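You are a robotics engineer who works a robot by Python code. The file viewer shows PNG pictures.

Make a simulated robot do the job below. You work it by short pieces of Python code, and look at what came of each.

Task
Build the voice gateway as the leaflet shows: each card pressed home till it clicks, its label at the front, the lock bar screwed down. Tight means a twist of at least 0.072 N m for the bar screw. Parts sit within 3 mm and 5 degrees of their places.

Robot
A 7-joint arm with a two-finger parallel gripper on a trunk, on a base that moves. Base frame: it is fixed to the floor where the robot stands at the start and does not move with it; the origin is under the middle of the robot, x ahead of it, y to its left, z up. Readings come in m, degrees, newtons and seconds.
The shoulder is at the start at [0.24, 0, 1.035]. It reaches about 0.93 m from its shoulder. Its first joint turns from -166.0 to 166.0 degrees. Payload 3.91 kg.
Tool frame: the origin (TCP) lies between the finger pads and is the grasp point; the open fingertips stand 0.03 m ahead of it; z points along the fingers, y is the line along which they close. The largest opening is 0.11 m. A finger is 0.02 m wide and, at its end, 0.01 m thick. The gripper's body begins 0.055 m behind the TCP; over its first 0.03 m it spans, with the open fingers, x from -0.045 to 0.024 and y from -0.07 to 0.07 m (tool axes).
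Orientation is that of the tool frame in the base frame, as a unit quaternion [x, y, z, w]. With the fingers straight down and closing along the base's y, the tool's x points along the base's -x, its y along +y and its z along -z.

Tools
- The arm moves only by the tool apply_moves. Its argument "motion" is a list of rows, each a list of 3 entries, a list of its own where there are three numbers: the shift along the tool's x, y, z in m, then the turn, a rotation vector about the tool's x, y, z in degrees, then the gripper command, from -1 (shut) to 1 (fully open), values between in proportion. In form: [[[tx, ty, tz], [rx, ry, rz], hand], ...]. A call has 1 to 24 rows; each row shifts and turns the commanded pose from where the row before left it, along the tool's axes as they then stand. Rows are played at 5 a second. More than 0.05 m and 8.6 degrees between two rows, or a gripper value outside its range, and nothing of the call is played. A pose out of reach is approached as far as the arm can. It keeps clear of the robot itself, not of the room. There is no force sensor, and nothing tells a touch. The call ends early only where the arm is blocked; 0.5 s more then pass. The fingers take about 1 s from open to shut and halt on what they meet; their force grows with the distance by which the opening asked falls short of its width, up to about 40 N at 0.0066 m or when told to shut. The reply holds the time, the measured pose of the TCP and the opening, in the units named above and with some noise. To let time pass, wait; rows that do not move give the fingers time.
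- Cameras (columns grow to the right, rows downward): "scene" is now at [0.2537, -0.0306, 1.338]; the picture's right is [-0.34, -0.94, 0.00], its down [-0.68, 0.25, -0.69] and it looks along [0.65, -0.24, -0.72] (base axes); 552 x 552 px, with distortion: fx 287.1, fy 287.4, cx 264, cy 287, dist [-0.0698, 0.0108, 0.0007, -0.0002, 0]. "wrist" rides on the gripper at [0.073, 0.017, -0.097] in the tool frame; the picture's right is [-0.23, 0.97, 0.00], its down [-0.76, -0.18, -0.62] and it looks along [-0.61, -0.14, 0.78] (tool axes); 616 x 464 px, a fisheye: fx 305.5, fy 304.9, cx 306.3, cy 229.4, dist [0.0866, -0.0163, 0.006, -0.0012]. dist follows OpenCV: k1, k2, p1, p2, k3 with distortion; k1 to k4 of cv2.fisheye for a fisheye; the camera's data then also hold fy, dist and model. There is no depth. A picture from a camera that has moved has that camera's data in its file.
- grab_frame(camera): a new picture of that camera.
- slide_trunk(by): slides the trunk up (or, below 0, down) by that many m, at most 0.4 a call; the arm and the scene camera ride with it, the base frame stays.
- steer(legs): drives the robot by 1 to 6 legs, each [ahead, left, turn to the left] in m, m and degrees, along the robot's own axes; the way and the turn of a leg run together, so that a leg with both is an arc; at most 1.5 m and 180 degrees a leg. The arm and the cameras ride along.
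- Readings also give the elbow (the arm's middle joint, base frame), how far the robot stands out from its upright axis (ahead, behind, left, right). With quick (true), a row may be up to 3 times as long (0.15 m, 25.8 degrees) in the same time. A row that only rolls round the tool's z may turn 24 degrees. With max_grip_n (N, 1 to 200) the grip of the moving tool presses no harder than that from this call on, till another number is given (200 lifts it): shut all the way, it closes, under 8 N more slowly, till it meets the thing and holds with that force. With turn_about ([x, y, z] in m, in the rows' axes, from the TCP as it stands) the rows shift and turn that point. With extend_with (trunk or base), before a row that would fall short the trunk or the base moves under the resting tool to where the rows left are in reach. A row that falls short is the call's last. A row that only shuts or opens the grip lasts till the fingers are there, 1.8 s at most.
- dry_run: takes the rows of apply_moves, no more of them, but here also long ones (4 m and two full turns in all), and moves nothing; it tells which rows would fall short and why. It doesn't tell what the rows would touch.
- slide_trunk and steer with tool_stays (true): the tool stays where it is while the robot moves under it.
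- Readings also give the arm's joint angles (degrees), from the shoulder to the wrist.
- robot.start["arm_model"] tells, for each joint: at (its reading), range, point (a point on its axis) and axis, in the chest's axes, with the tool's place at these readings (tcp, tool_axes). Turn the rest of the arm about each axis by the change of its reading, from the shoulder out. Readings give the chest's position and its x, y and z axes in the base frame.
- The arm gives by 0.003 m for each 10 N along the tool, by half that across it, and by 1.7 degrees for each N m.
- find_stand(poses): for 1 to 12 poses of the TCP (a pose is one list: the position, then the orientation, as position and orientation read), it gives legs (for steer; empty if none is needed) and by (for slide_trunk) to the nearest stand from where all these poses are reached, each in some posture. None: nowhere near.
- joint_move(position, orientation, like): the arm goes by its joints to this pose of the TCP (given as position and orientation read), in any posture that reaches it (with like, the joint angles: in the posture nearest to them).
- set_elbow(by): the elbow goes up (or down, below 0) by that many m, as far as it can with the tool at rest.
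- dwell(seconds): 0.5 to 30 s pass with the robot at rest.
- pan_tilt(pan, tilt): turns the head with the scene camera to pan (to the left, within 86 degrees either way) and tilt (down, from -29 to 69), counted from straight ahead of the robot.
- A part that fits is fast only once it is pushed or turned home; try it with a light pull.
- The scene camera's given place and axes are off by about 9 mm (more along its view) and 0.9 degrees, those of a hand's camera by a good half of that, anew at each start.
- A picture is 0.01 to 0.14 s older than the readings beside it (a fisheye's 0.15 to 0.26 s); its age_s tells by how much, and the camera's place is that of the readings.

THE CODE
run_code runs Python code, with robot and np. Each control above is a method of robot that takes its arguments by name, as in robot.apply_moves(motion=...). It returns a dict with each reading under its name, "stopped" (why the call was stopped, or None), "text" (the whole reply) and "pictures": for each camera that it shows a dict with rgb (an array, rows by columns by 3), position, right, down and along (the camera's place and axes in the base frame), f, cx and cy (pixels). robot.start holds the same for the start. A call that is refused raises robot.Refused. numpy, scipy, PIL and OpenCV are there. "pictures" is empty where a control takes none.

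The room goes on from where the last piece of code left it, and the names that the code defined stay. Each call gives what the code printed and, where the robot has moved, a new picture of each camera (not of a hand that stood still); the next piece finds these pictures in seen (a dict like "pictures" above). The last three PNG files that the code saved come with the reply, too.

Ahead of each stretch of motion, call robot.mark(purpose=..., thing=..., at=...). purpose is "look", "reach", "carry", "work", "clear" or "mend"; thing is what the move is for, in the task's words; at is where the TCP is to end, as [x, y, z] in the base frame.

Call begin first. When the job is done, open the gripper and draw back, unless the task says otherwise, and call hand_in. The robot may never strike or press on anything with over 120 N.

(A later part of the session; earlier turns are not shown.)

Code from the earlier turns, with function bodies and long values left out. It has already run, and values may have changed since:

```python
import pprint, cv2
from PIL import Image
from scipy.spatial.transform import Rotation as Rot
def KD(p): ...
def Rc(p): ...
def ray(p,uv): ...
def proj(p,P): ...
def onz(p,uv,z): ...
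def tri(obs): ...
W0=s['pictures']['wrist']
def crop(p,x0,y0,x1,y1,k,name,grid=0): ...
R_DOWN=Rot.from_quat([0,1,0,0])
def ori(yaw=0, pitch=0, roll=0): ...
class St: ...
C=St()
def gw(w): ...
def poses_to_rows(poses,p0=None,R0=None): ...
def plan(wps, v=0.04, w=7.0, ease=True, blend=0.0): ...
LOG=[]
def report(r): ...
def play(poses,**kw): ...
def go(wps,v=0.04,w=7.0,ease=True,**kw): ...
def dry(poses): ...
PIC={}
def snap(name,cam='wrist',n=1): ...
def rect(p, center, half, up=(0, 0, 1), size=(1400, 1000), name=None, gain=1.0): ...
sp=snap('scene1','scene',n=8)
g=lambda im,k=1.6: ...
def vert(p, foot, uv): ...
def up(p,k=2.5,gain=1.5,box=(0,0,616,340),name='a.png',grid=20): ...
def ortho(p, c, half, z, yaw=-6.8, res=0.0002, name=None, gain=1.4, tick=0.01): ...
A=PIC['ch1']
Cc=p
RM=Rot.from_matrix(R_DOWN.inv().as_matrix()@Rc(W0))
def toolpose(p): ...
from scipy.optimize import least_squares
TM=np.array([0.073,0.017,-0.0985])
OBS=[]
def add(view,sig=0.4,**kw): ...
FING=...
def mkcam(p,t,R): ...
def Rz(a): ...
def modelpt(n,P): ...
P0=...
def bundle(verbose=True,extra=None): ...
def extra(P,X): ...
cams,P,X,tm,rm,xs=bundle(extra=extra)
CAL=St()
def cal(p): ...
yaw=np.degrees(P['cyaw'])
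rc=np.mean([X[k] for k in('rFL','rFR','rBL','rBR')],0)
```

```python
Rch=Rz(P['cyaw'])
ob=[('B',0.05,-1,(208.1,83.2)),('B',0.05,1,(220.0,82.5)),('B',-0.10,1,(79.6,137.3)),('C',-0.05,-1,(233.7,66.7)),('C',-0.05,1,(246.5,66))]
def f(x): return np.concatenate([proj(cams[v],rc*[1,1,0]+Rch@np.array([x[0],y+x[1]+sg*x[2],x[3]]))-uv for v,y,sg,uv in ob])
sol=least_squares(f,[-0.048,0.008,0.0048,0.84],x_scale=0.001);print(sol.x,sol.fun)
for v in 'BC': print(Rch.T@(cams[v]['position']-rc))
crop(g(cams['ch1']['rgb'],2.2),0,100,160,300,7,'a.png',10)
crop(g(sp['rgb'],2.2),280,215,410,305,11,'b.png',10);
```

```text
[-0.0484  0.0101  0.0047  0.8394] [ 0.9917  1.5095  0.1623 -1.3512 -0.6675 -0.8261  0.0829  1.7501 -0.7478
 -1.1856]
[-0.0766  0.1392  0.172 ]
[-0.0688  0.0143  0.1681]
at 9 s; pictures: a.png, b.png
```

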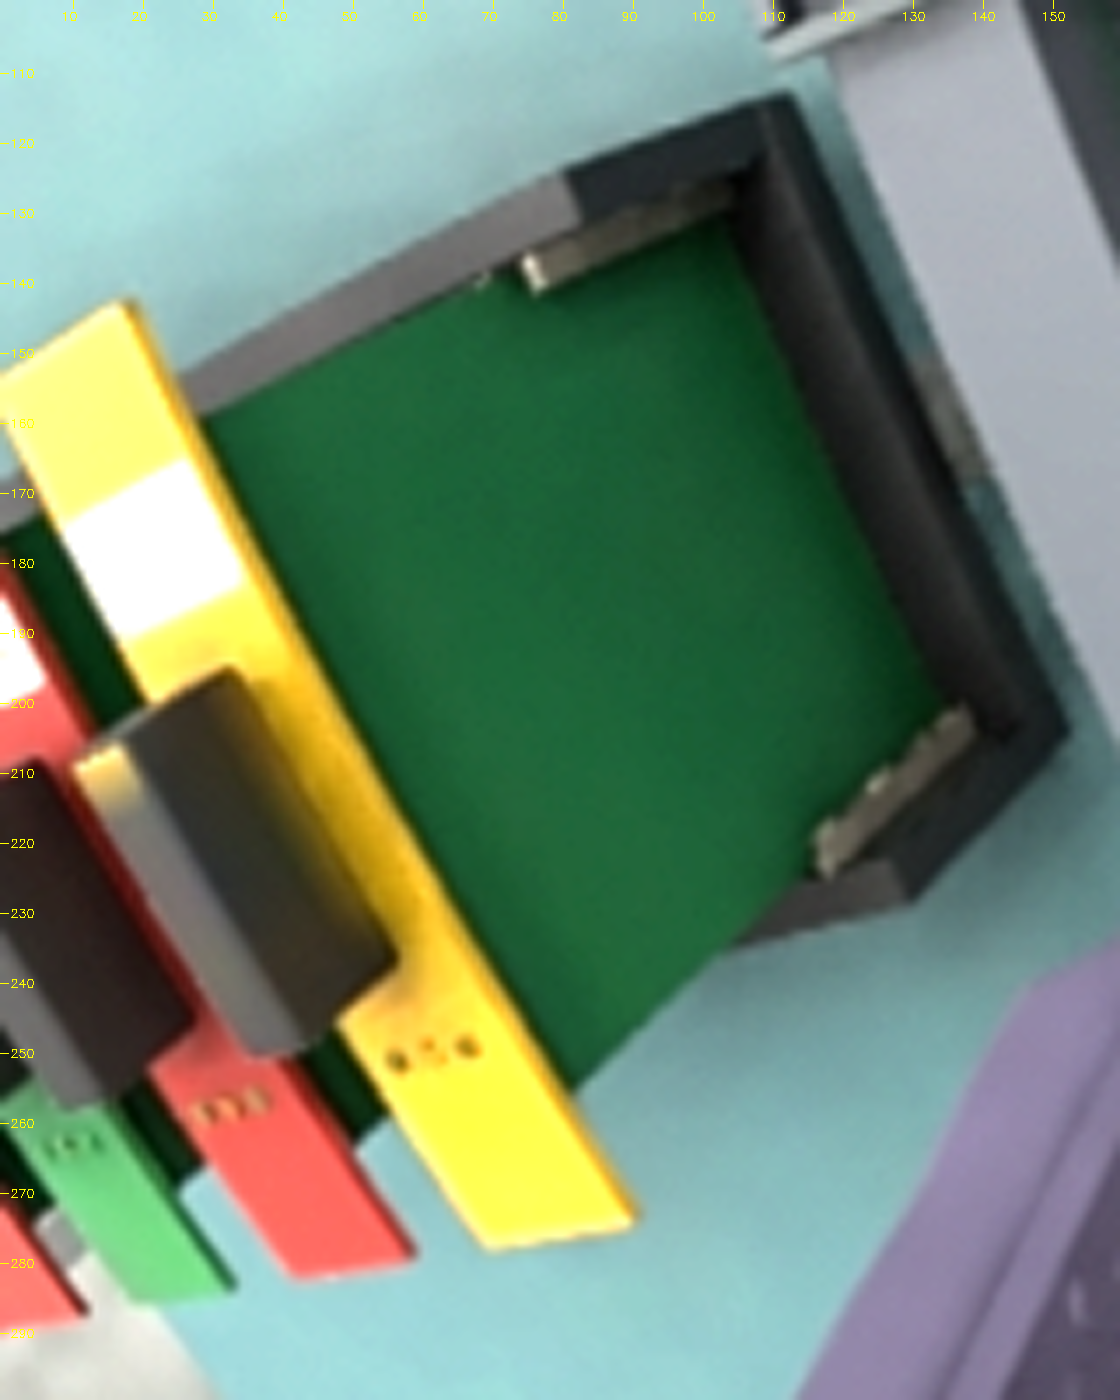

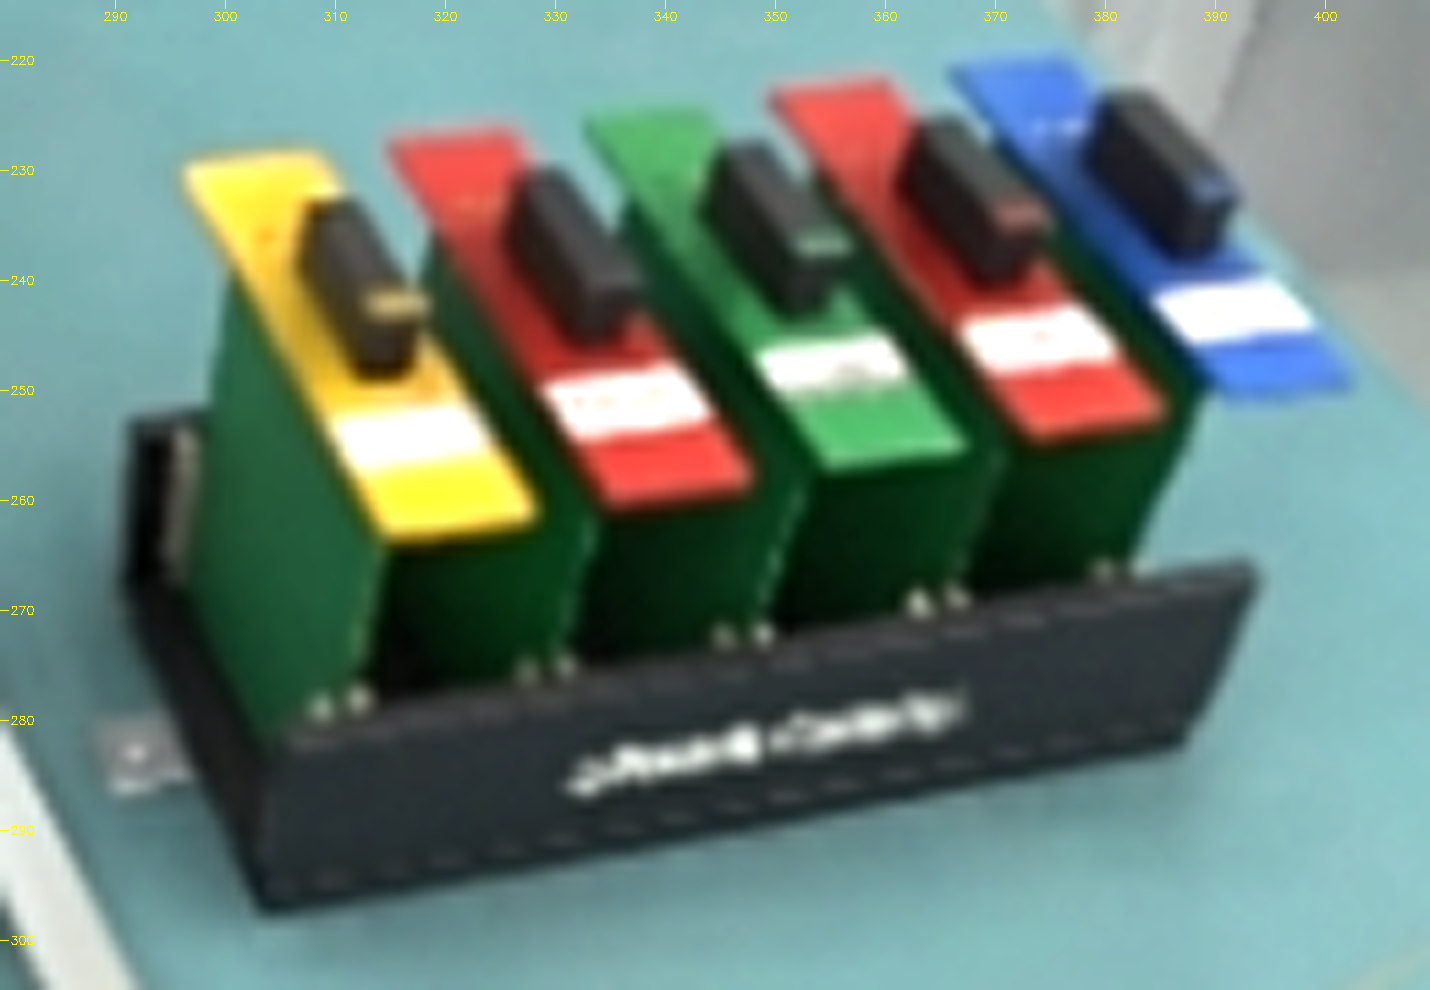

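```python
CH=St(); CH.o=np.array([P['cx'],P['cy'],0]); CH.R=Rch; CH.yaw=yaw
def chp(x,y,z): return CH.o+CH.R@np.array([x,y,z])
def inch(v): return CH.R.T@(np.array(v)-CH.o)
RV=ori(yaw,0)
def rack(i,z): return rc*[1,1,0]+Rch@np.array([0,(1-i)*0.05+0.001,z])  # 0 yellow,1 red,2 green,3 red,4 blue
ZG=0.9405
def hold(n=1,gr=None): return [(C.p.copy(),C.R,C.g if gr is None else gr)]*n
def shut(pl,gr=-1.0): return pl+[(pl[-1][0],pl[-1][1],gr)]
def tp(p):
    t,R=toolpose(p); e=(R*RV.inv()).as_rotvec(degrees=True); print('tool in chassis frame mm',(inch(t)*1e3).round(2),'rot',(CH.R.T@e).round(2),'cmd',(inch(C.p)*1e3).round(2)); return t,R
robot.mark(purpose='reach',thing='first red card',at=rack(1,ZG).tolist())
pl=plan([(rack(1,ZG),RV,gw(0.028))],v=0.015)
r=play(shut(pl))
p=snap('g1',n=4); tp(p); up(p);
```

```text
t 11.1 pos [0.729, -0.3962, 0.9426] err mm [ 1.3 -0.3  2.1] rot [ 0.09 -0.35  0.19] w 0.0134 stop None
  q [5.0, 102.5, 90.6, 67.4, 78.6, 94.2, 114.0] elbow [0.5883, -0.0655, 1.1125] chest [0.1397, 0.0004, 1.0355]
tool in chassis frame mm [  10.74 -281.07  940.  ] rot [ 0.26 -0.21  0.05] cmd [  10.93 -280.36  940.5 ]
at 11 s; pictures: scene, wrist, a.png
```

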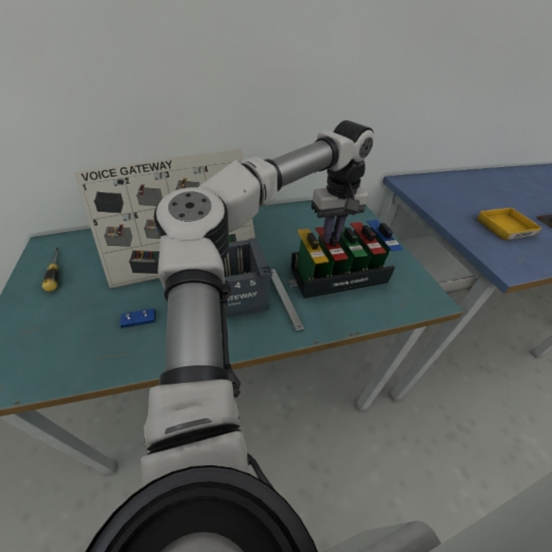

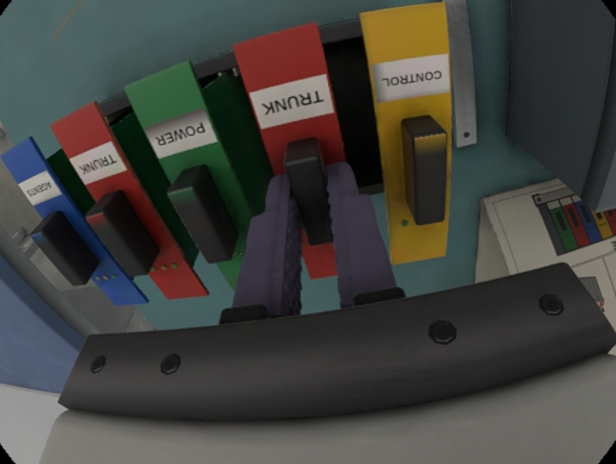

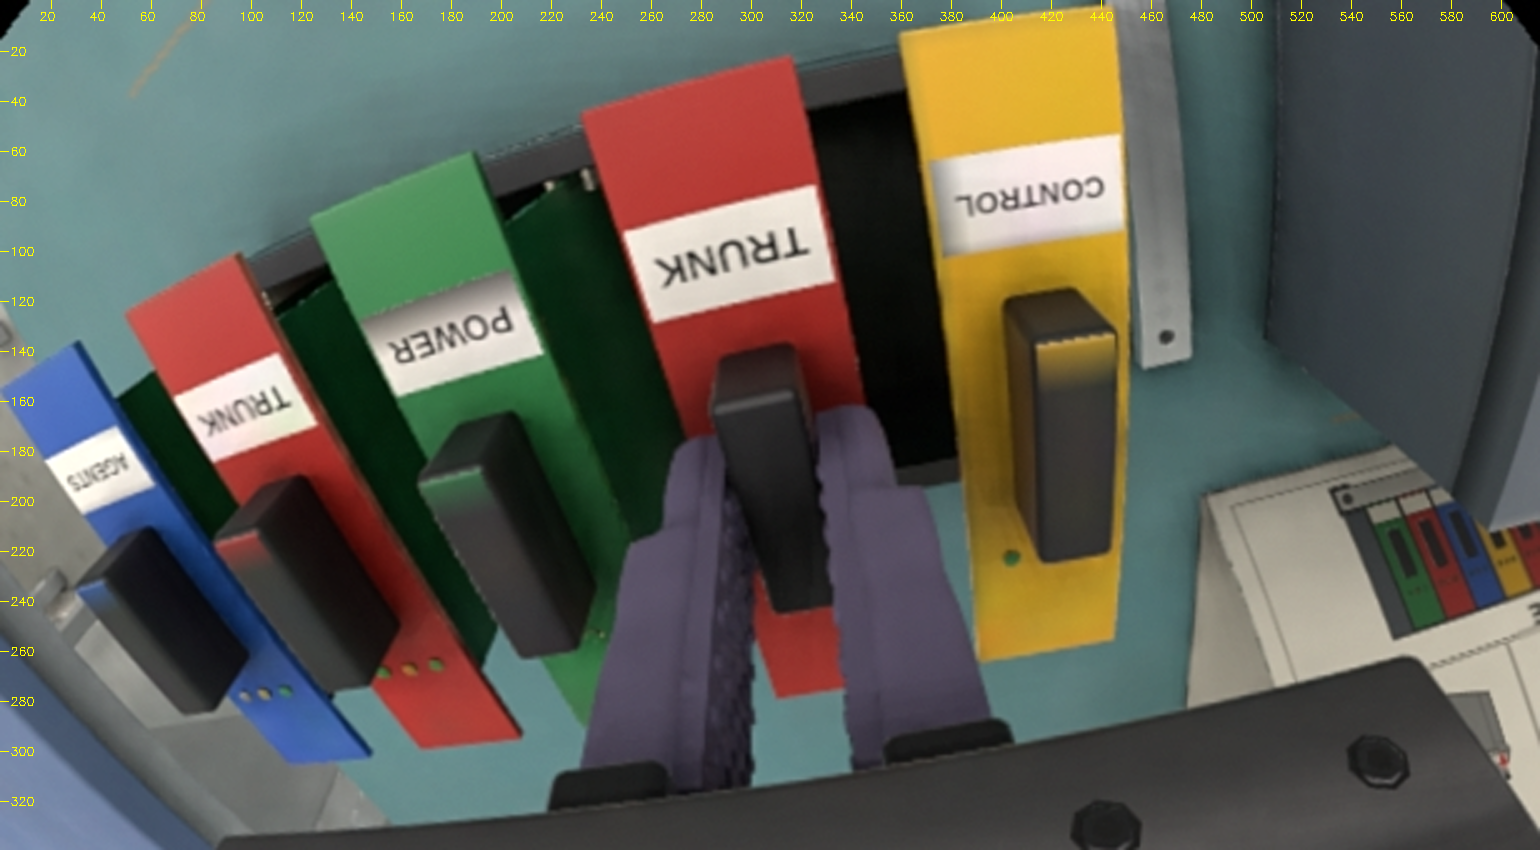

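```python
def slot(k,z,dx=0,dy=0): return chp(dx,(3-k)*0.034-0.0004+dy,z)
robot.mark(purpose='carry',thing='first red card',at=slot(1,1.072).tolist())
a=rack(1,0)
pl=plan([(rack(1,0.99),RV,-1)],v=0.02,ease=False)
sv=(C.p,C.R); C.p=pl[-1][0]
pl+=plan([(rack(1,1.07),RV,-1),(rack(1,1.095)+Rch@[0,0.018,0],RV,-1),(slot(1,1.095,0,-0.04),RV,-1),(slot(1,1.072),RV,-1)],v=0.04)
C.p=sv[0]
print(len(pl)); r=play(pl)
p=snap('h1',n=4); tp(p); up(p)
q=snap('h1s','scene',n=6); crop(g(q['rgb'],1.8),130,130,290,330,6,'b.png',10);
```

```text
16
t 14.8 pos [0.7582, -0.0498, 1.0715] err mm [-0.1 -0.6 -0.5] rot [ 0.11 -0.01  0.08] w 0.0133 stop None
  q [-40.7, 109.2, 73.7, 86.2, 71.1, 106.5, 135.7] elbow [0.5183, 0.1951, 1.1596] chest [0.1398, 0.0003, 1.0353]
tool in chassis frame mm [   0.64   67.06 1070.49] rot [-0.05  0.02  0.08] cmd [  -0.    67.6 1072. ]
at 15 s; pictures: scene, wrist, a.png, b.png
```

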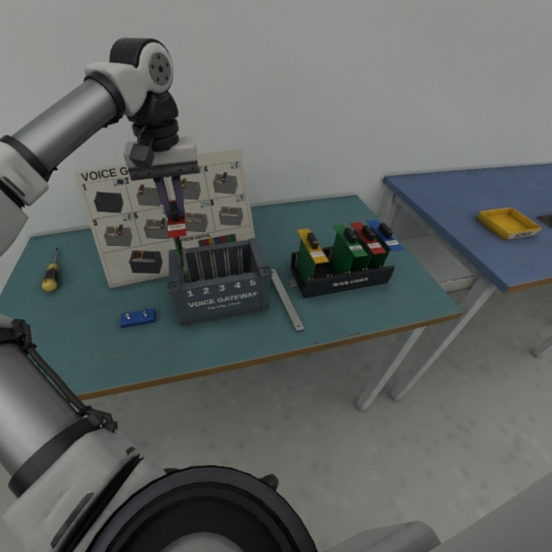

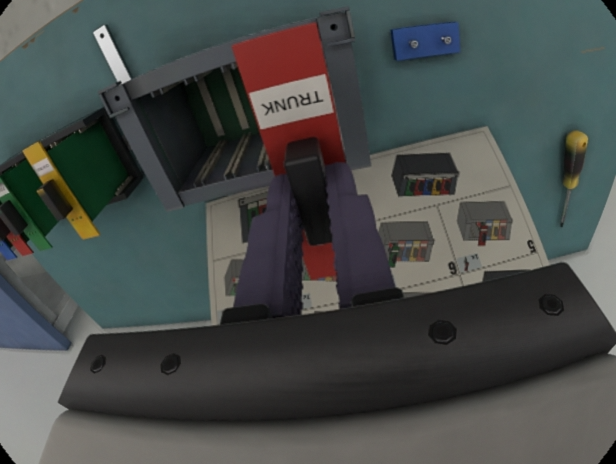

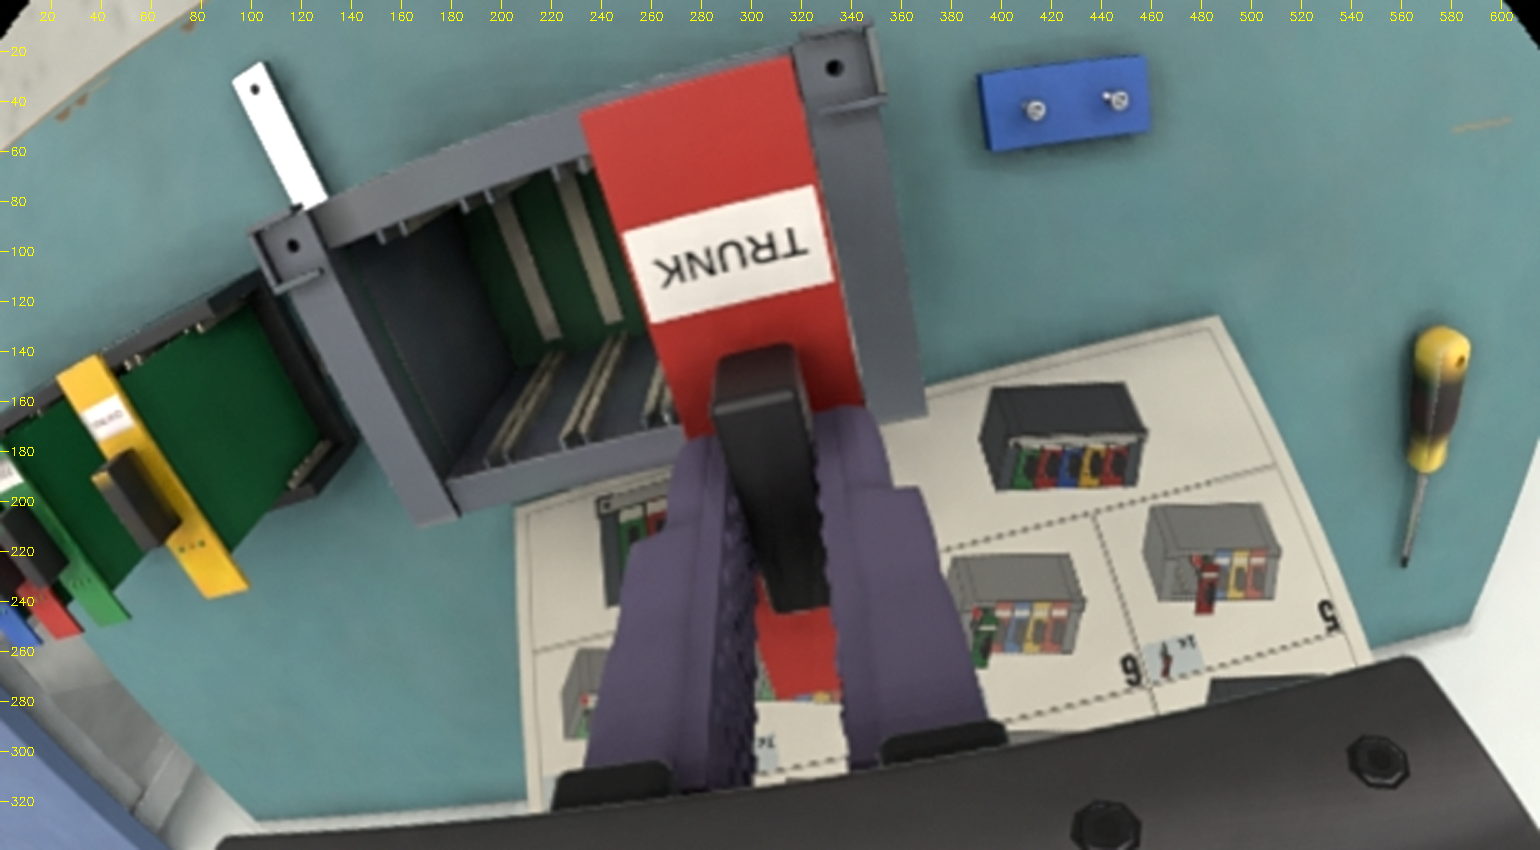

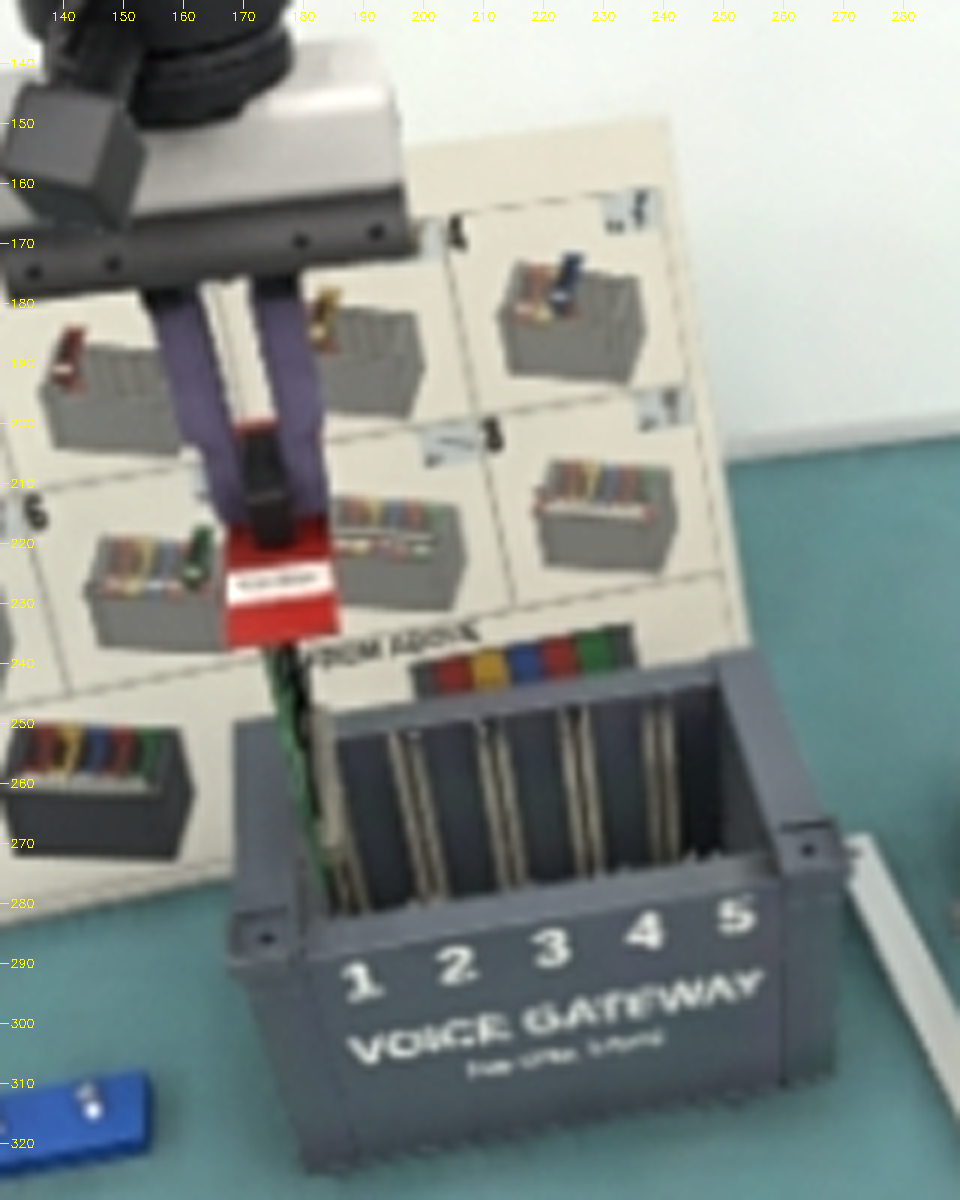

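```python
from scipy.ndimage import map_coordinates, gaussian_filter1d
def edgefit(p,model,x0,sig,search=(4,2,1.5),thr=3.0,mask=None,draw=None,step=2.5,ret=False):
    # model(x)-> array (n,2,3) of world segments, or (cam, segments)
    im=p['rgb'].astype(float); x=np.array(x0,float); x0=x.copy(); sig=np.array(sig,float)
    def ms(x):
        m=model(x); return m if isinstance(m,tuple) else (p,m)
    for sr in search:
        cam,S=ms(x); S=np.array(S); I=[];T=[]
        for i,(a,b) in enumerate(S):
            L=np.linalg.norm(proj(cam,a)-proj(cam,b)); n=max(1,int(L/step)); I+= [i]*n; T+=list((np.arange(n)+.5)/n)
        I=np.array(I);T=np.array(T)[:,None]
        Pt=lambda S,dt=0: S[I,0]*(1-T-dt)+S[I,1]*(T+dt)
        uv=proj(cam,Pt(S)); tg=proj(cam,Pt(S,1e-3))-uv; tg/=np.linalg.norm(tg,axis=1)[:,None]; nr=np.c_[-tg[:,1],tg[:,0]]
        d=np.arange(-sr-1,sr+1.01,0.2); prof=0
        for o in(-1,0,1):
            Q=uv[:,None]+nr[:,None]*d[None,:,None]+o*tg[:,None]
            prof=prof+np.stack([map_coordinates(im[...,c],[Q[...,1],Q[...,0]],order=3,mode='nearest') for c in range(3)],-1)/3
        gr=np.linalg.norm(gaussian_filter1d(prof,2.5,axis=1,order=1,mode='nearest'),axis=-1)/0.2
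        gi=gr[:,5:-5]; k=gi.argmax(1)+5; n=np.arange(len(k)); a,b,c=gr[n,k-1],gr[n,k],gr[n,k+1]
        ok=(b>thr)&(b>=a)&(b>=c)&(uv[:,0]>2)&(uv[:,1]>2)&(uv[:,0]<im.shape[1]-3)&(uv[:,1]<im.shape[0]-3)
        if mask is not None: ok&=~mask[np.clip(uv[:,1].round().astype(int),0,im.shape[0]-1),np.clip(uv[:,0].round().astype(int),0,im.shape[1]-1)]
        off=d[k]+0.2*np.clip(0.5*(a-c)/np.minimum(a-2*b+c,-1e-9),-1,1); M=uv+nr*off[:,None]
        def res(x):
            cam,S=ms(x); return np.r_[(((proj(cam,Pt(np.array(S)))-M)*nr).sum(1)/0.3)[ok],(x-x0)/sig]
        sol=least_squares(res,x,x_scale=np.minimum(sig,0.001),loss='cauchy',f_scale=1.5); x=sol.x
    e=sol.fun[:ok.sum()]*0.3
    info=dict(n=int(ok.sum()),med=round(float(np.median(abs(e))),2),seg=[round(float(np.median(e[I[ok]==i])),2) if (I[ok]==i).any() else None for i in range(len(S))],sd=np.sqrt(np.diag(np.linalg.pinv(sol.jac.T@sol.jac))))
    if draw:
        cam,S=ms(x); uv=proj(cam,Pt(np.array(S)))[ok]; x0_,y0_=np.maximum(uv.min(0).astype(int)-12,0); x1_,y1_=uv.max(0).astype(int)+12; kk=max(2,min(10,int(1400/max(x1_-x0_,y1_-y0_))))
        c=cv2.resize(g(p['rgb'],1.5)[y0_:y1_,x0_:x1_],None,fx=kk,fy=kk,interpolation=cv2.INTER_CUBIC)
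        for u,ee in zip(uv,e): cv2.circle(c,(int((u[0]-x0_+.5)*kk),int((u[1]-y0_+.5)*kk)),2,(0,255,0) if abs(ee)<0.6 else (255,0,255),-1)
        Image.fromarray(c).save(draw)
    return x,info
def xf(S,t,R): S=np.array(S,float); return (R.apply(S.reshape(-1,3))+t).reshape(S.shape)
def plate_segs(L=0.0655,W=0.0165,lx0=-0.046,lx1=-0.030,lw=0.0155,lz=0.0004,held=True):
    S=[[(-L,-W+.001,0),(-L,W-.001,0)],[(lx0,-lw+.001,lz),(lx0,lw-.001,lz)],[(lx1,-lw+.001,lz),(lx1,lw-.001,lz)]]
    for sg in(-1,1): S+=[[(-L+.001,sg*W,0),(lx0-.002,sg*W,0)],[(lx1+.002,sg*W,0),((-0.012 if held else L-.001),sg*W,0)]]
    S+=[[(L,-0.014,0),(L,0.000,0)]] if held else [[(L,-W+.001,0),(L,W-.001,0)]]
    return np.array(S)
RZ=Rot.from_euler('z',yaw,degrees=True)
# plate sizes from the pre-grasp picture (plate level in the rack)
x,inf=edgefit(cams['C'],lambda x: xf(plate_segs(*x[3:6],held=False) if False else plate_segs(x[3],x[4],x[5],x[6],held=False),np.array([x[0],x[1],0.9085]),Rot.from_euler('z',x[2])),[rc[0],rc[1],P['cyaw'],0.0655,0.0165,-0.046,-0.03],[.01,.01,.1,.01,.01,.01,.01],draw='a.png')
print(x,np.degrees(x[2]),inf); PD=x[3:].copy()
def plate_in_tool(p,draw=None):
    ct=mkcam(p,CAL.tm,CAL.rm); S=plate_segs(*PD)
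    x,inf=edgefit(ct,lambda x: xf(S,x[:3],Rot.from_rotvec(x[3:])*R_DOWN),[0,0,0.032,0,0,0],[.005,.005,.005,.02,.05,.05],search=(6,3,1.5),draw=draw)
    print('plate in tool mm',(x[:3]*1e3).round(2),'deg',np.degrees(x[3:]).round(2),'sd',np.degrees(inf['sd'][3:]).round(2),inf['n'],inf['med'],inf['seg']); return x
xg=plate_in_tool(PIC['g1'],'b.png'); xh=plate_in_tool(PIC['h1'],'c.png')
```

```text
[ 0.7269 -0.3969 -0.1193  0.0653  0.0163 -0.0455 -0.0294] -6.8346833388756965 {'n': 214, 'med': 0.16, 'seg': [0.01, 0.0, -0.01, -0.0, -0.05, 0.02, 0.01, -0.0], 'sd': array([0.    , 0.    , 0.0006, 0.    , 0.    , 0.0001, 0.0001])}
plate in tool mm [ 1.61  0.48 32.84] deg [-0.42  0.33  0.1 ] sd [0.4  0.07 0.06] 159 0.1 [0.02, -0.06, 0.04, 0.12, -0.14, -0.08, 0.28, 0.05]
plate in tool mm [ 1.55  0.13 32.68] deg [ 0.02 -0.25  0.14] sd [0.44 0.15 0.06] 157 0.1 [0.07, -0.13, 0.05, 0.03, 0.11, 0.03, -0.15, -0.66]
at 15 s; pictures: a.png, b.png, c.png
```

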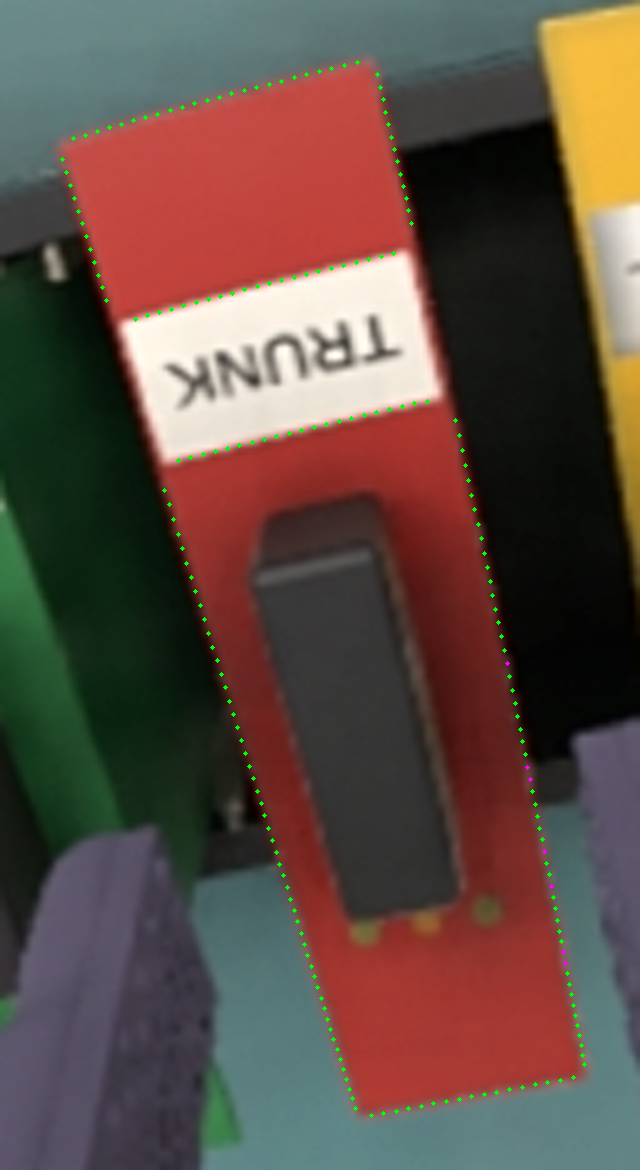

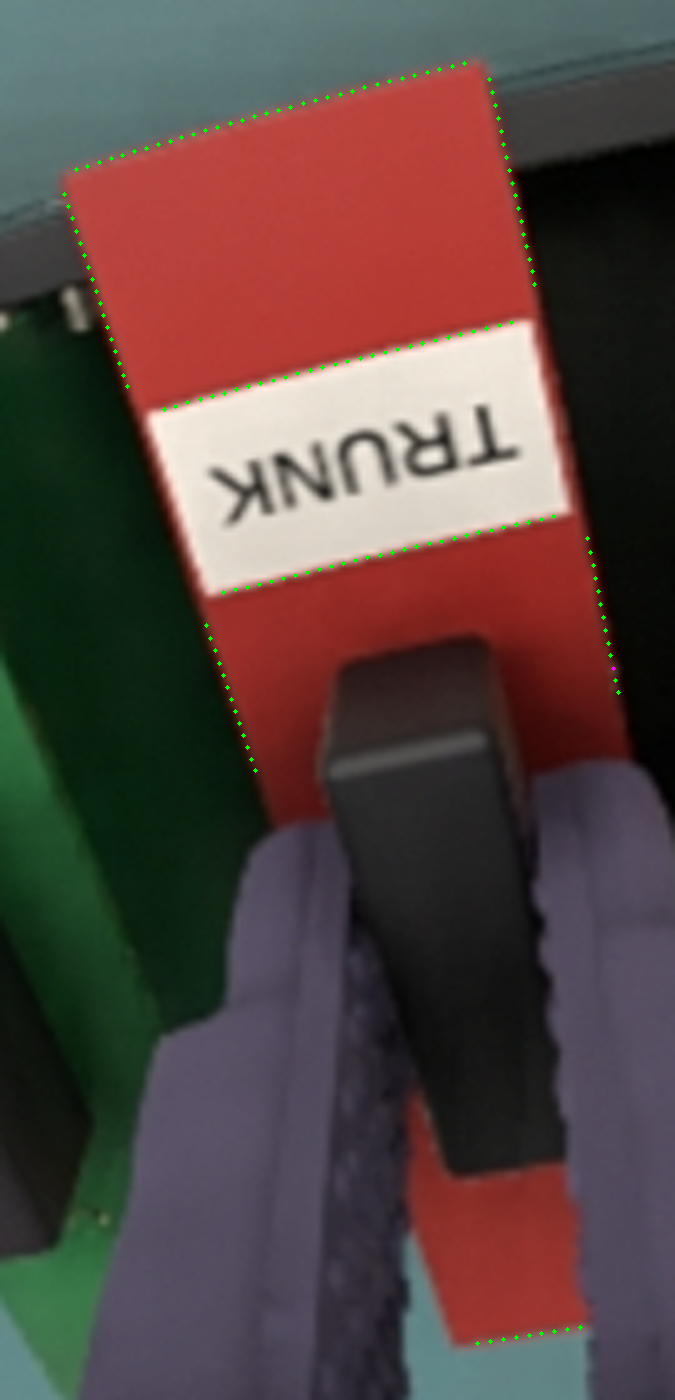

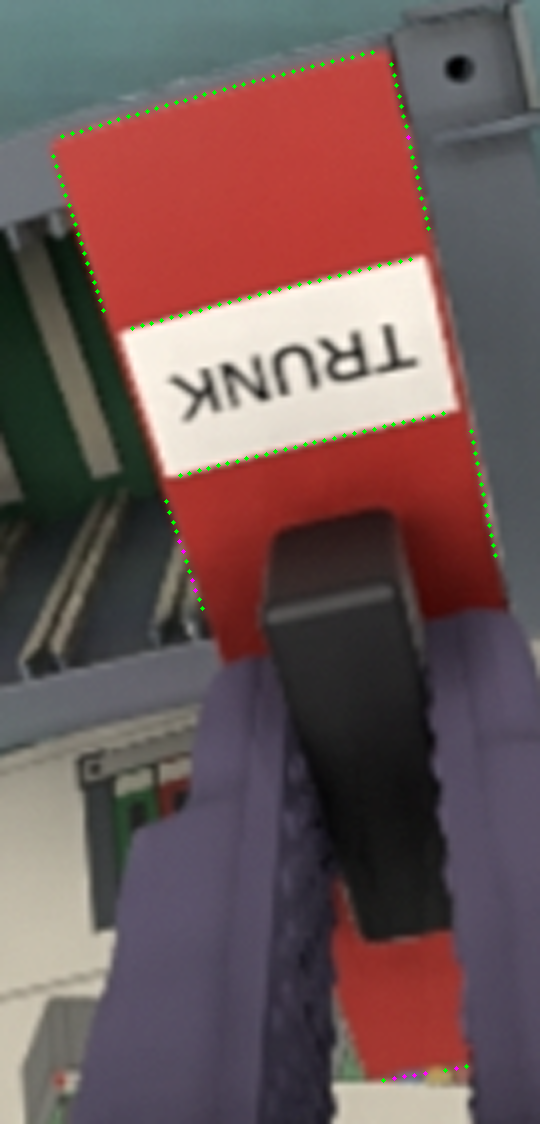

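```python
def circ(c,r,n=10): 
    a=np.linspace(0,2*np.pi,n+1); Q=np.c_[c[0]+r*np.cos(a),c[1]+r*np.sin(a),np.full(n+1,c[2])]; return [[Q[i],Q[i+1]] for i in range(n)]
def finger_mask(p,w):
    m=np.zeros(p['rgb'].shape[:2],np.uint8); ct=mkcam(p,CAL.tm,CAL.rm)
    for sg in(-1,1):
        for th,z0 in((0.012,0.031),(0.021,0.018)):
            Q=[(x,sg*(w/2+y),z) for x in(-.012,.012) for y in(-0.001,th) for z in np.linspace(-0.06,z0,8)]
            cv2.fillConvexPoly(m,cv2.convexHull(proj(ct,Q).astype(np.int32)),1)
    cv2.fillPoly(m,[np.array([(0,335),(90,328),(300,310),(450,282),(570,255),(616,255),(616,464),(0,464)])],1)
    return m
# chassis sizes from picture ch1
def ch_segs(D):
    yo,yi,y0,xi,xo,x0,zs,zw,hx,hy,hr=D; S=[]
    S+=[[(-0.04,y0+sg*yo,zs),(0.06,y0+sg*yo,zs)] for sg in(1,-1)]
    S+=[[(-0.04,y0+sg*yi,zs),(0.06,y0+sg*yi,zs)] for sg in(1,-1)]
    S+=[[(x0+sg*xo,-0.08,zw),(x0+sg*xo,0.08,zw)] for sg in(1,-1)]
    S+=[[(x0-xi,0.0076+(k+.28)*0.0338,zw),(x0-xi,0.0076+(k+.72)*0.0338,zw)] for k in(-2,-1,0,1)]
    for sg in(1,-1): S+=circ((hx,y0+sg*hy,zs),hr,6)
    for k in(-2,-1,0,1,2): S+=[[(P['cbx'],0.0076+k*0.0338-0.004,P['cbz']),(P['cbx'],0.0076+k*0.0338+0.004,P['cbz'])]]+[[(-0.02,0.0076+k*0.0338+sg*0.005,P['cbz']),(0.038,0.0076+k*0.0338+sg*0.005,P['cbz'])] for sg in(1,-1)]
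    return np.array(S,float)
D0=np.array([0.1073,0.0855,-0.0005,0.051,0.067,0,0.9085,0.9045,-0.0576,0.0964,0.0027])
x,inf=edgefit(cams['ch1'],lambda x: xf(ch_segs(x),CH.o,RZ),D0,[.003]*6+[1e-5,1e-5,.003,.003,.001],mask=finger_mask(A,0.11)>0,draw='a.png',thr=1.5)
print(x,inf); CD=x.copy()
def card_mask(p,xp):
    m=finger_mask(p,0.013); ct=mkcam(p,CAL.tm,CAL.rm)
    Q=[(xp[0]+a,xp[1]+b,xp[2]) for a in np.linspace(-.068,.068,10) for b in(-.018,.018)]
    cv2.fillConvexPoly(m,cv2.convexHull(proj(ct,Q).astype(np.int32)),1); return m>0
def tool_by_chassis(p,S,mask,draw=None,thr=1.5):
    t,R=toolpose(p); c0=t+R.apply(CAL.tm)
    def mod(x):
        R2=Rot.from_rotvec(x[3:])*R; return mkcam(p,t+x[:3]+R2.apply(CAL.tm),R2*CAL.rm),S
    x,inf=edgefit(p,mod,np.zeros(6),[.001]*3+[np.radians(.15)]*3,mask=mask,draw=draw,thr=thr,search=(3,2,1.5))
    print('shift mm',(x[:3]*1e3).round(2),'deg',np.degrees(x[3:]).round(2),'sd',(inf['sd'][:3]*1e3).round(2),np.degrees(inf['sd'][3:]).round(2),inf['n'],inf['med'],inf['seg'][:10])
    return t+x[:3],Rot.from_rotvec(x[3:])*R
p=PIC['h1']; S=xf(ch_segs(CD),CH.o,RZ); S=S[[i for i in range(len(S)) if i<22 or i>=25]]
t,R=tool_by_chassis(p,S,card_mask(p,xh),'b.png')
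print('tool',inch(t)*1e3,CH.R.T@(R*RV.inv()).as_rotvec(degrees=True))
def card_pts(t,R,xp,pitch=None):
    rv=xp[3:].copy(); rv[0]=0
    if pitch is not None: rv[1]=np.radians(pitch)
    Q=xf([(0,0,0),(-0.05,0.008,-0.115),(0.05,0.008,-0.115)],xp[:3],Rot.from_rotvec(rv)*R_DOWN); return np.array([inch(v) for v in xf(Q,t,R)])*1e3
print(card_pts(t,R,xh,0.27))
cs=cal(PIC['h1s']); print(proj(cs,[chp(*v/1e3) for v in card_pts(t,R,xh,0.27)]))
crop(g(PIC['h1s']['rgb'],2.2),160,230,210,295,18,'c.png',5);
```

```text
[ 0.1074  0.0856 -0.0003  0.0513  0.0677  0.0002  0.9085  0.9045 -0.0577
  0.0964  0.0029] {'n': 607, 'med': 0.11, 'seg': [0.06, 0.04, -0.02, -0.03, 0.01, -0.01, 0.06, 0.0, -0.04, 0.01, None, None, None, None, None, None, -0.07, -0.01, 0.09, -0.12, 0.04, 0.05, -0.05, -0.02, -0.07, 0.01, -0.27, 0.12, -0.05, -0.08, 0.14, -0.06, -0.01, -0.01, -0.07, 0.02, 0.01], 'sd': array([0.    , 0.    , 0.    , 0.    , 0.    , 0.    , 0.    , 0.    ,
       0.0001, 0.0001, 0.0001])}
shift mm [-0.63 -2.81  0.64] deg [0.04 0.   0.03] sd [0.28 0.18 0.14] [0.05 0.08 0.05] 245 0.18 [-0.12, 0.02, None, 0.05, -0.5, 0.51, -0.88, -0.82, None, None]
tool [   0.3435   64.2006 1071.1328] [-0.0181  0.0287  0.1139]
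[[  -1.2232   64.316  1038.4544]
 [ -51.8185   72.3012  923.7141]
 [  48.1801   72.2571  923.1928]]
[[175.9441 215.0528]
 [184.26   276.8126]
 [182.1903 247.4916]]
at 15 s; pictures: a.png, b.png, c.png
```

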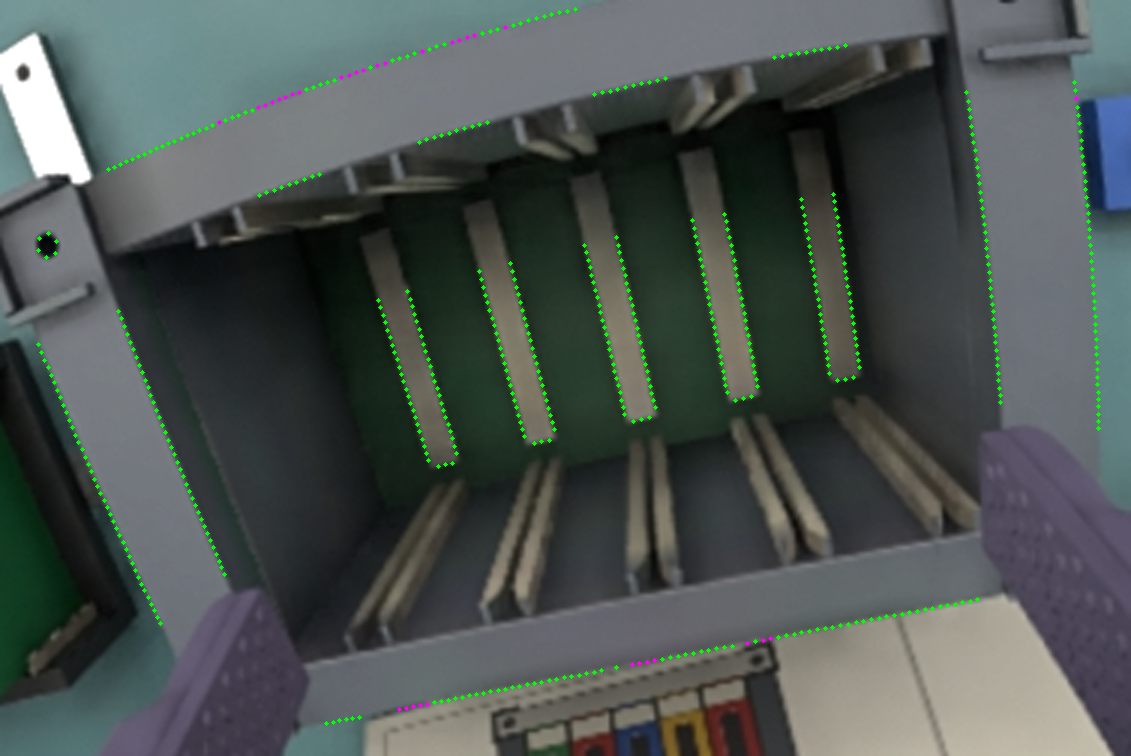

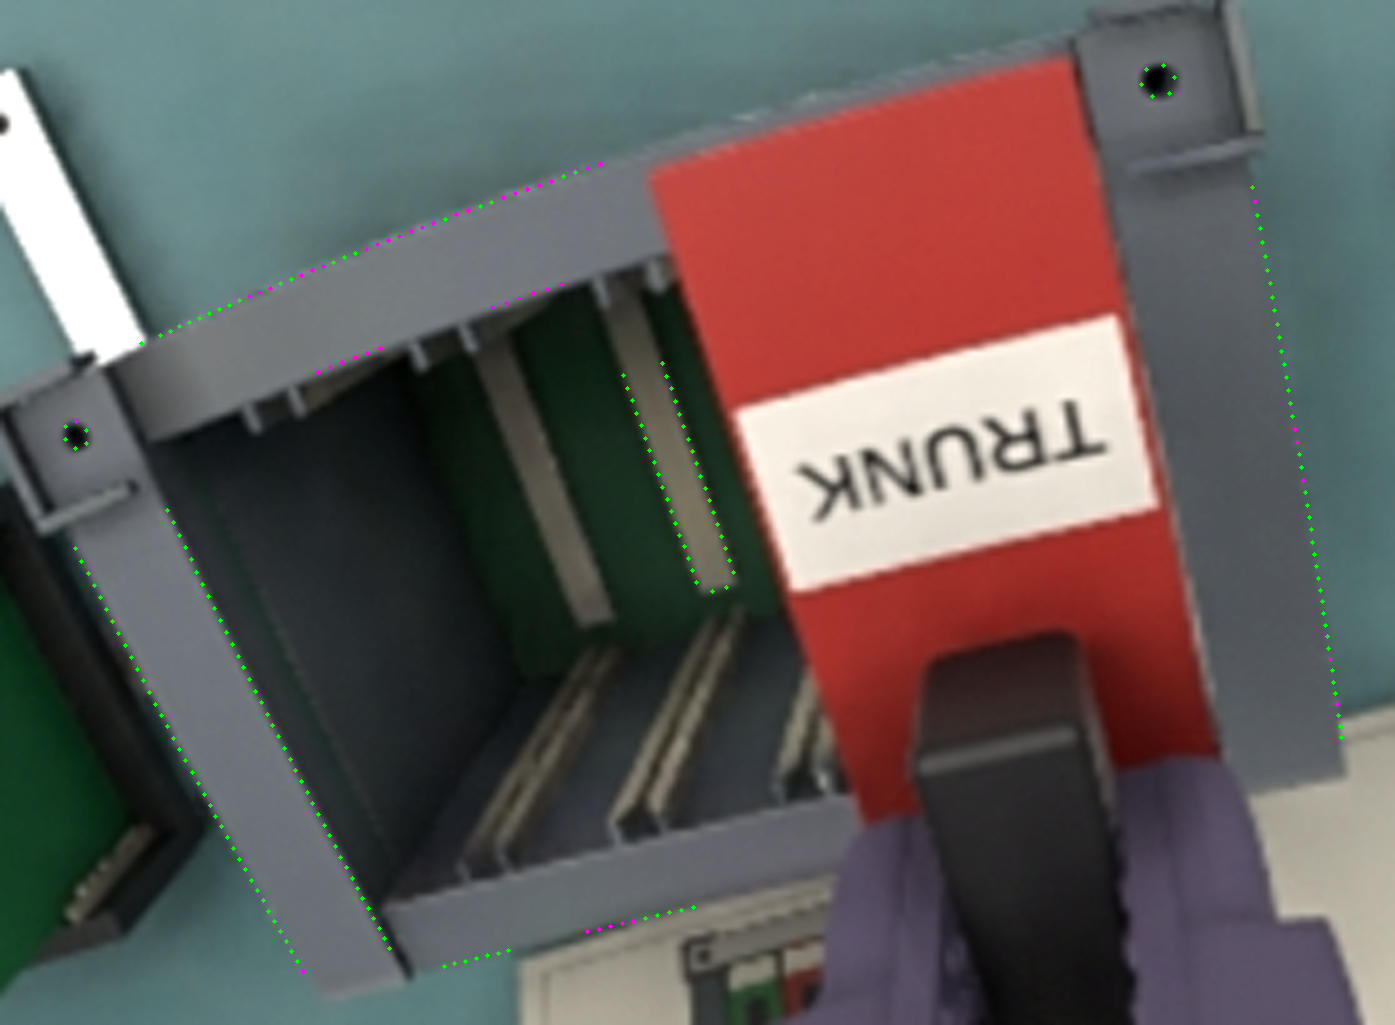

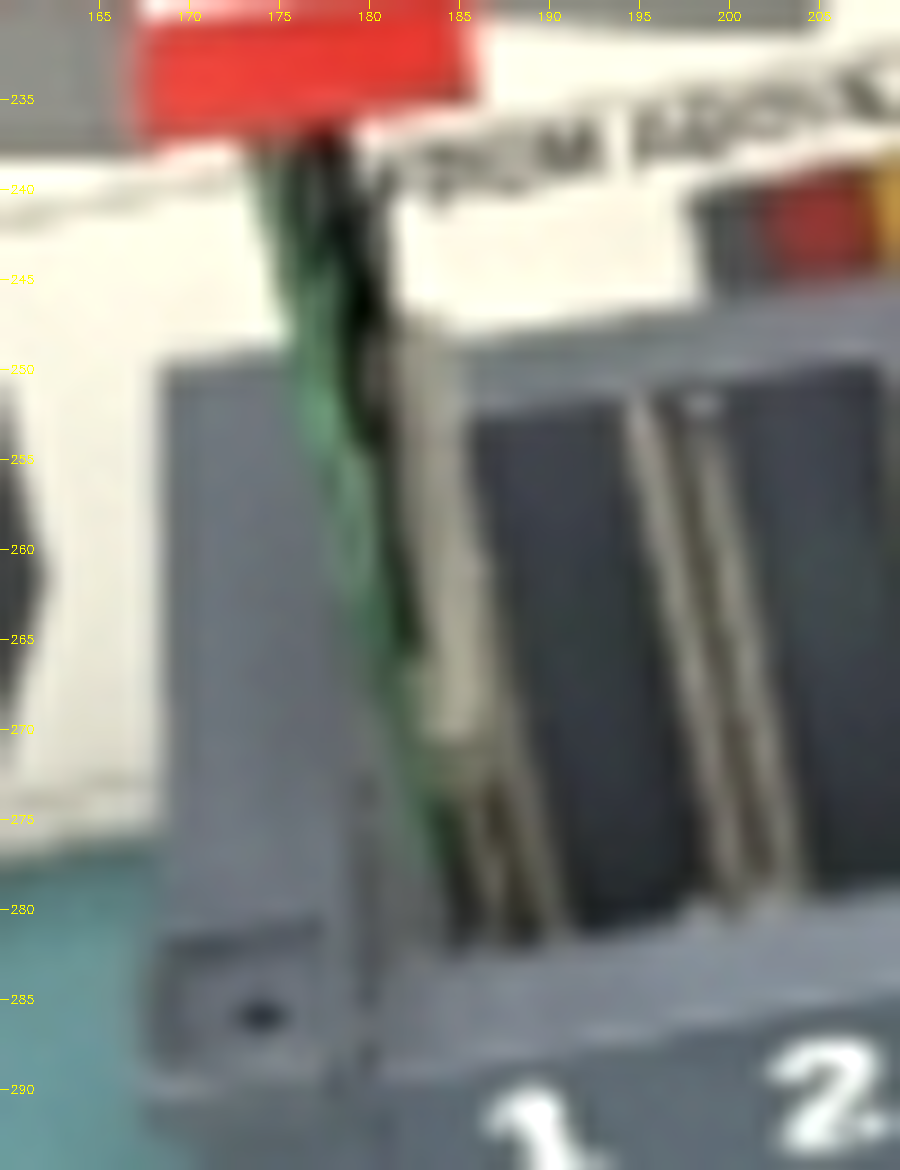

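```python
def blob(p,uv,r=4,dark=True,ch=None):
    im=p['rgb'].astype(float); im=im.mean(2) if ch is None else im[...,ch]; uv=np.array(uv,float)
    for it in range(4):
        u,v=np.meshgrid(np.arange(-r,r+.01,.25),np.arange(-r,r+.01,.25)); rr=np.hypot(u,v); a=map_coordinates(im,[uv[1]+v,uv[0]+u],order=1,mode='nearest')
        if not dark: a=-a
        bg=np.median(a[(rr>r-1)&(rr<=r)]); w=np.clip(bg-a-0.3*(bg-a[rr<=r].min()),0,None)*(rr<=r); uv=uv+[(w*u).sum()/w.sum(),(w*v).sum()/w.sum()]
    return uv
H=PIC['h1']; ch_=cal(H)
for n,uv,r_,dk,c_ in [('holeR',(116.5,97.5),5,1,None),('barN',(101.2,35.5),4,1,None),('scr1',(413.8,43.5),7,0,0),('scr2',(447,40),7,0,0),('holeL',(333,26.5),6,1,None)]:
    b=blob(H,uv,r_,dk,c_); Xw=X[n] if n in X else modelpt(n,P); print(n,b,proj(ch_,Xw)-b,(CH.R.T@(onz(ch_,b,Xw[2])-Xw)*1e3).round(1))
for n,uv in [('leafBR',(205.3,202.3)),('sdtip',(561,226)),('yFL',(38.3,141.5)),('yBL',(99,235.5))]:
    print(n,proj(ch_,X[n])-uv,(CH.R.T@(onz(ch_,uv,X[n][2])-X[n])*1e3).round(1))
def overlay(p,segs,box,k,name,gain=1.8,pts=()):
    x0,y0,x1,y1=box; c=crop(g(p['rgb'],gain),x0,y0,x1,y1,k,name,10)
    for a,b in segs:
        uv=proj(p,np.linspace(a,b,12))
        for u in uv: cv2.circle(c,(int((u[0]-x0+.5)*k),int((u[1]-y0+.5)*k)),2,(255,0,255),-1)
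    for a in pts:
        u=proj(p,a); cv2.drawMarker(c,(int((u[0]-x0+.5)*k),int((u[1]-y0+.5)*k)),(0,255,255),0,12,1)
    Image.fromarray(c).save(name)
Sp=xf(xf(np.r_[plate_segs(*PD,held=False),[[(-0.05,0.008,0),(-0.05,0.008,-0.115)],[(0.05,0.008,-0.115),(-0.05,0.008,-0.115)]]],xh[:3],R_DOWN),t,R)
overlay(cs,np.r_[Sp,xf(ch_segs(CD)[:22],CH.o,RZ)],(150,195,280,300),12,'a.png',2.0,[modelpt('gb%d%s'%(k,s_),P) for k in range(1,6) for s_ in 'LR'])
for nm in('scene1','scene2','h1s'): print(PIC[nm]['position'],PIC[nm]['along'],blob(PIC[nm],(174,286.3),2.5),blob(PIC[nm],(264.5,271.5),2.5),blob(PIC[nm],(298.2,326),2))
```

```text
holeR [116.7226  97.8522] [-2.7183  0.7847] [0.4 3.  0. ]
barN [101.5306  35.3071] [-1.6587  0.2849] [0.7 2.4 0. ]
scr1 [414.282   43.3349] [-1.7226  0.3975] [-0.2  2.   0. ]
scr2 [446.4037  39.1782] [-0.2942  0.4733] [-0.5  0.4  0. ]
holeL [333.047   26.6187] [-2.8203  0.4809] [0.1 2.1 0. ]
leafBR [-1.7243  0.756 ] [-0.6  3.2  0. ]
sdtip [ 0.0483 -0.1001] [ 0.2 -0.   0. ]
yFL [-2.0277  0.0995] [1. 3. 0.]
yBL [-1.1062  0.1769] [0.1 1.9 0. ]
[ 0.2536 -0.0306  1.3391] [ 0.6489 -0.2379 -0.7227] [174.0551 286.407 ] [264.4644 271.6022] [298.0819 326.0969]
[ 0.2537 -0.0307  1.3382] [ 0.6488 -0.2379 -0.7228] [173.8676 285.9242] [264.3718 271.2331] [298.3356 325.7131]
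[ 0.2538 -0.0307  1.3379] [ 0.6487 -0.2379 -0.7229] [174.0032 285.9589] [264.2564 271.1751] [298.1992 325.6407]
at 15 s; pictures: a.png
```

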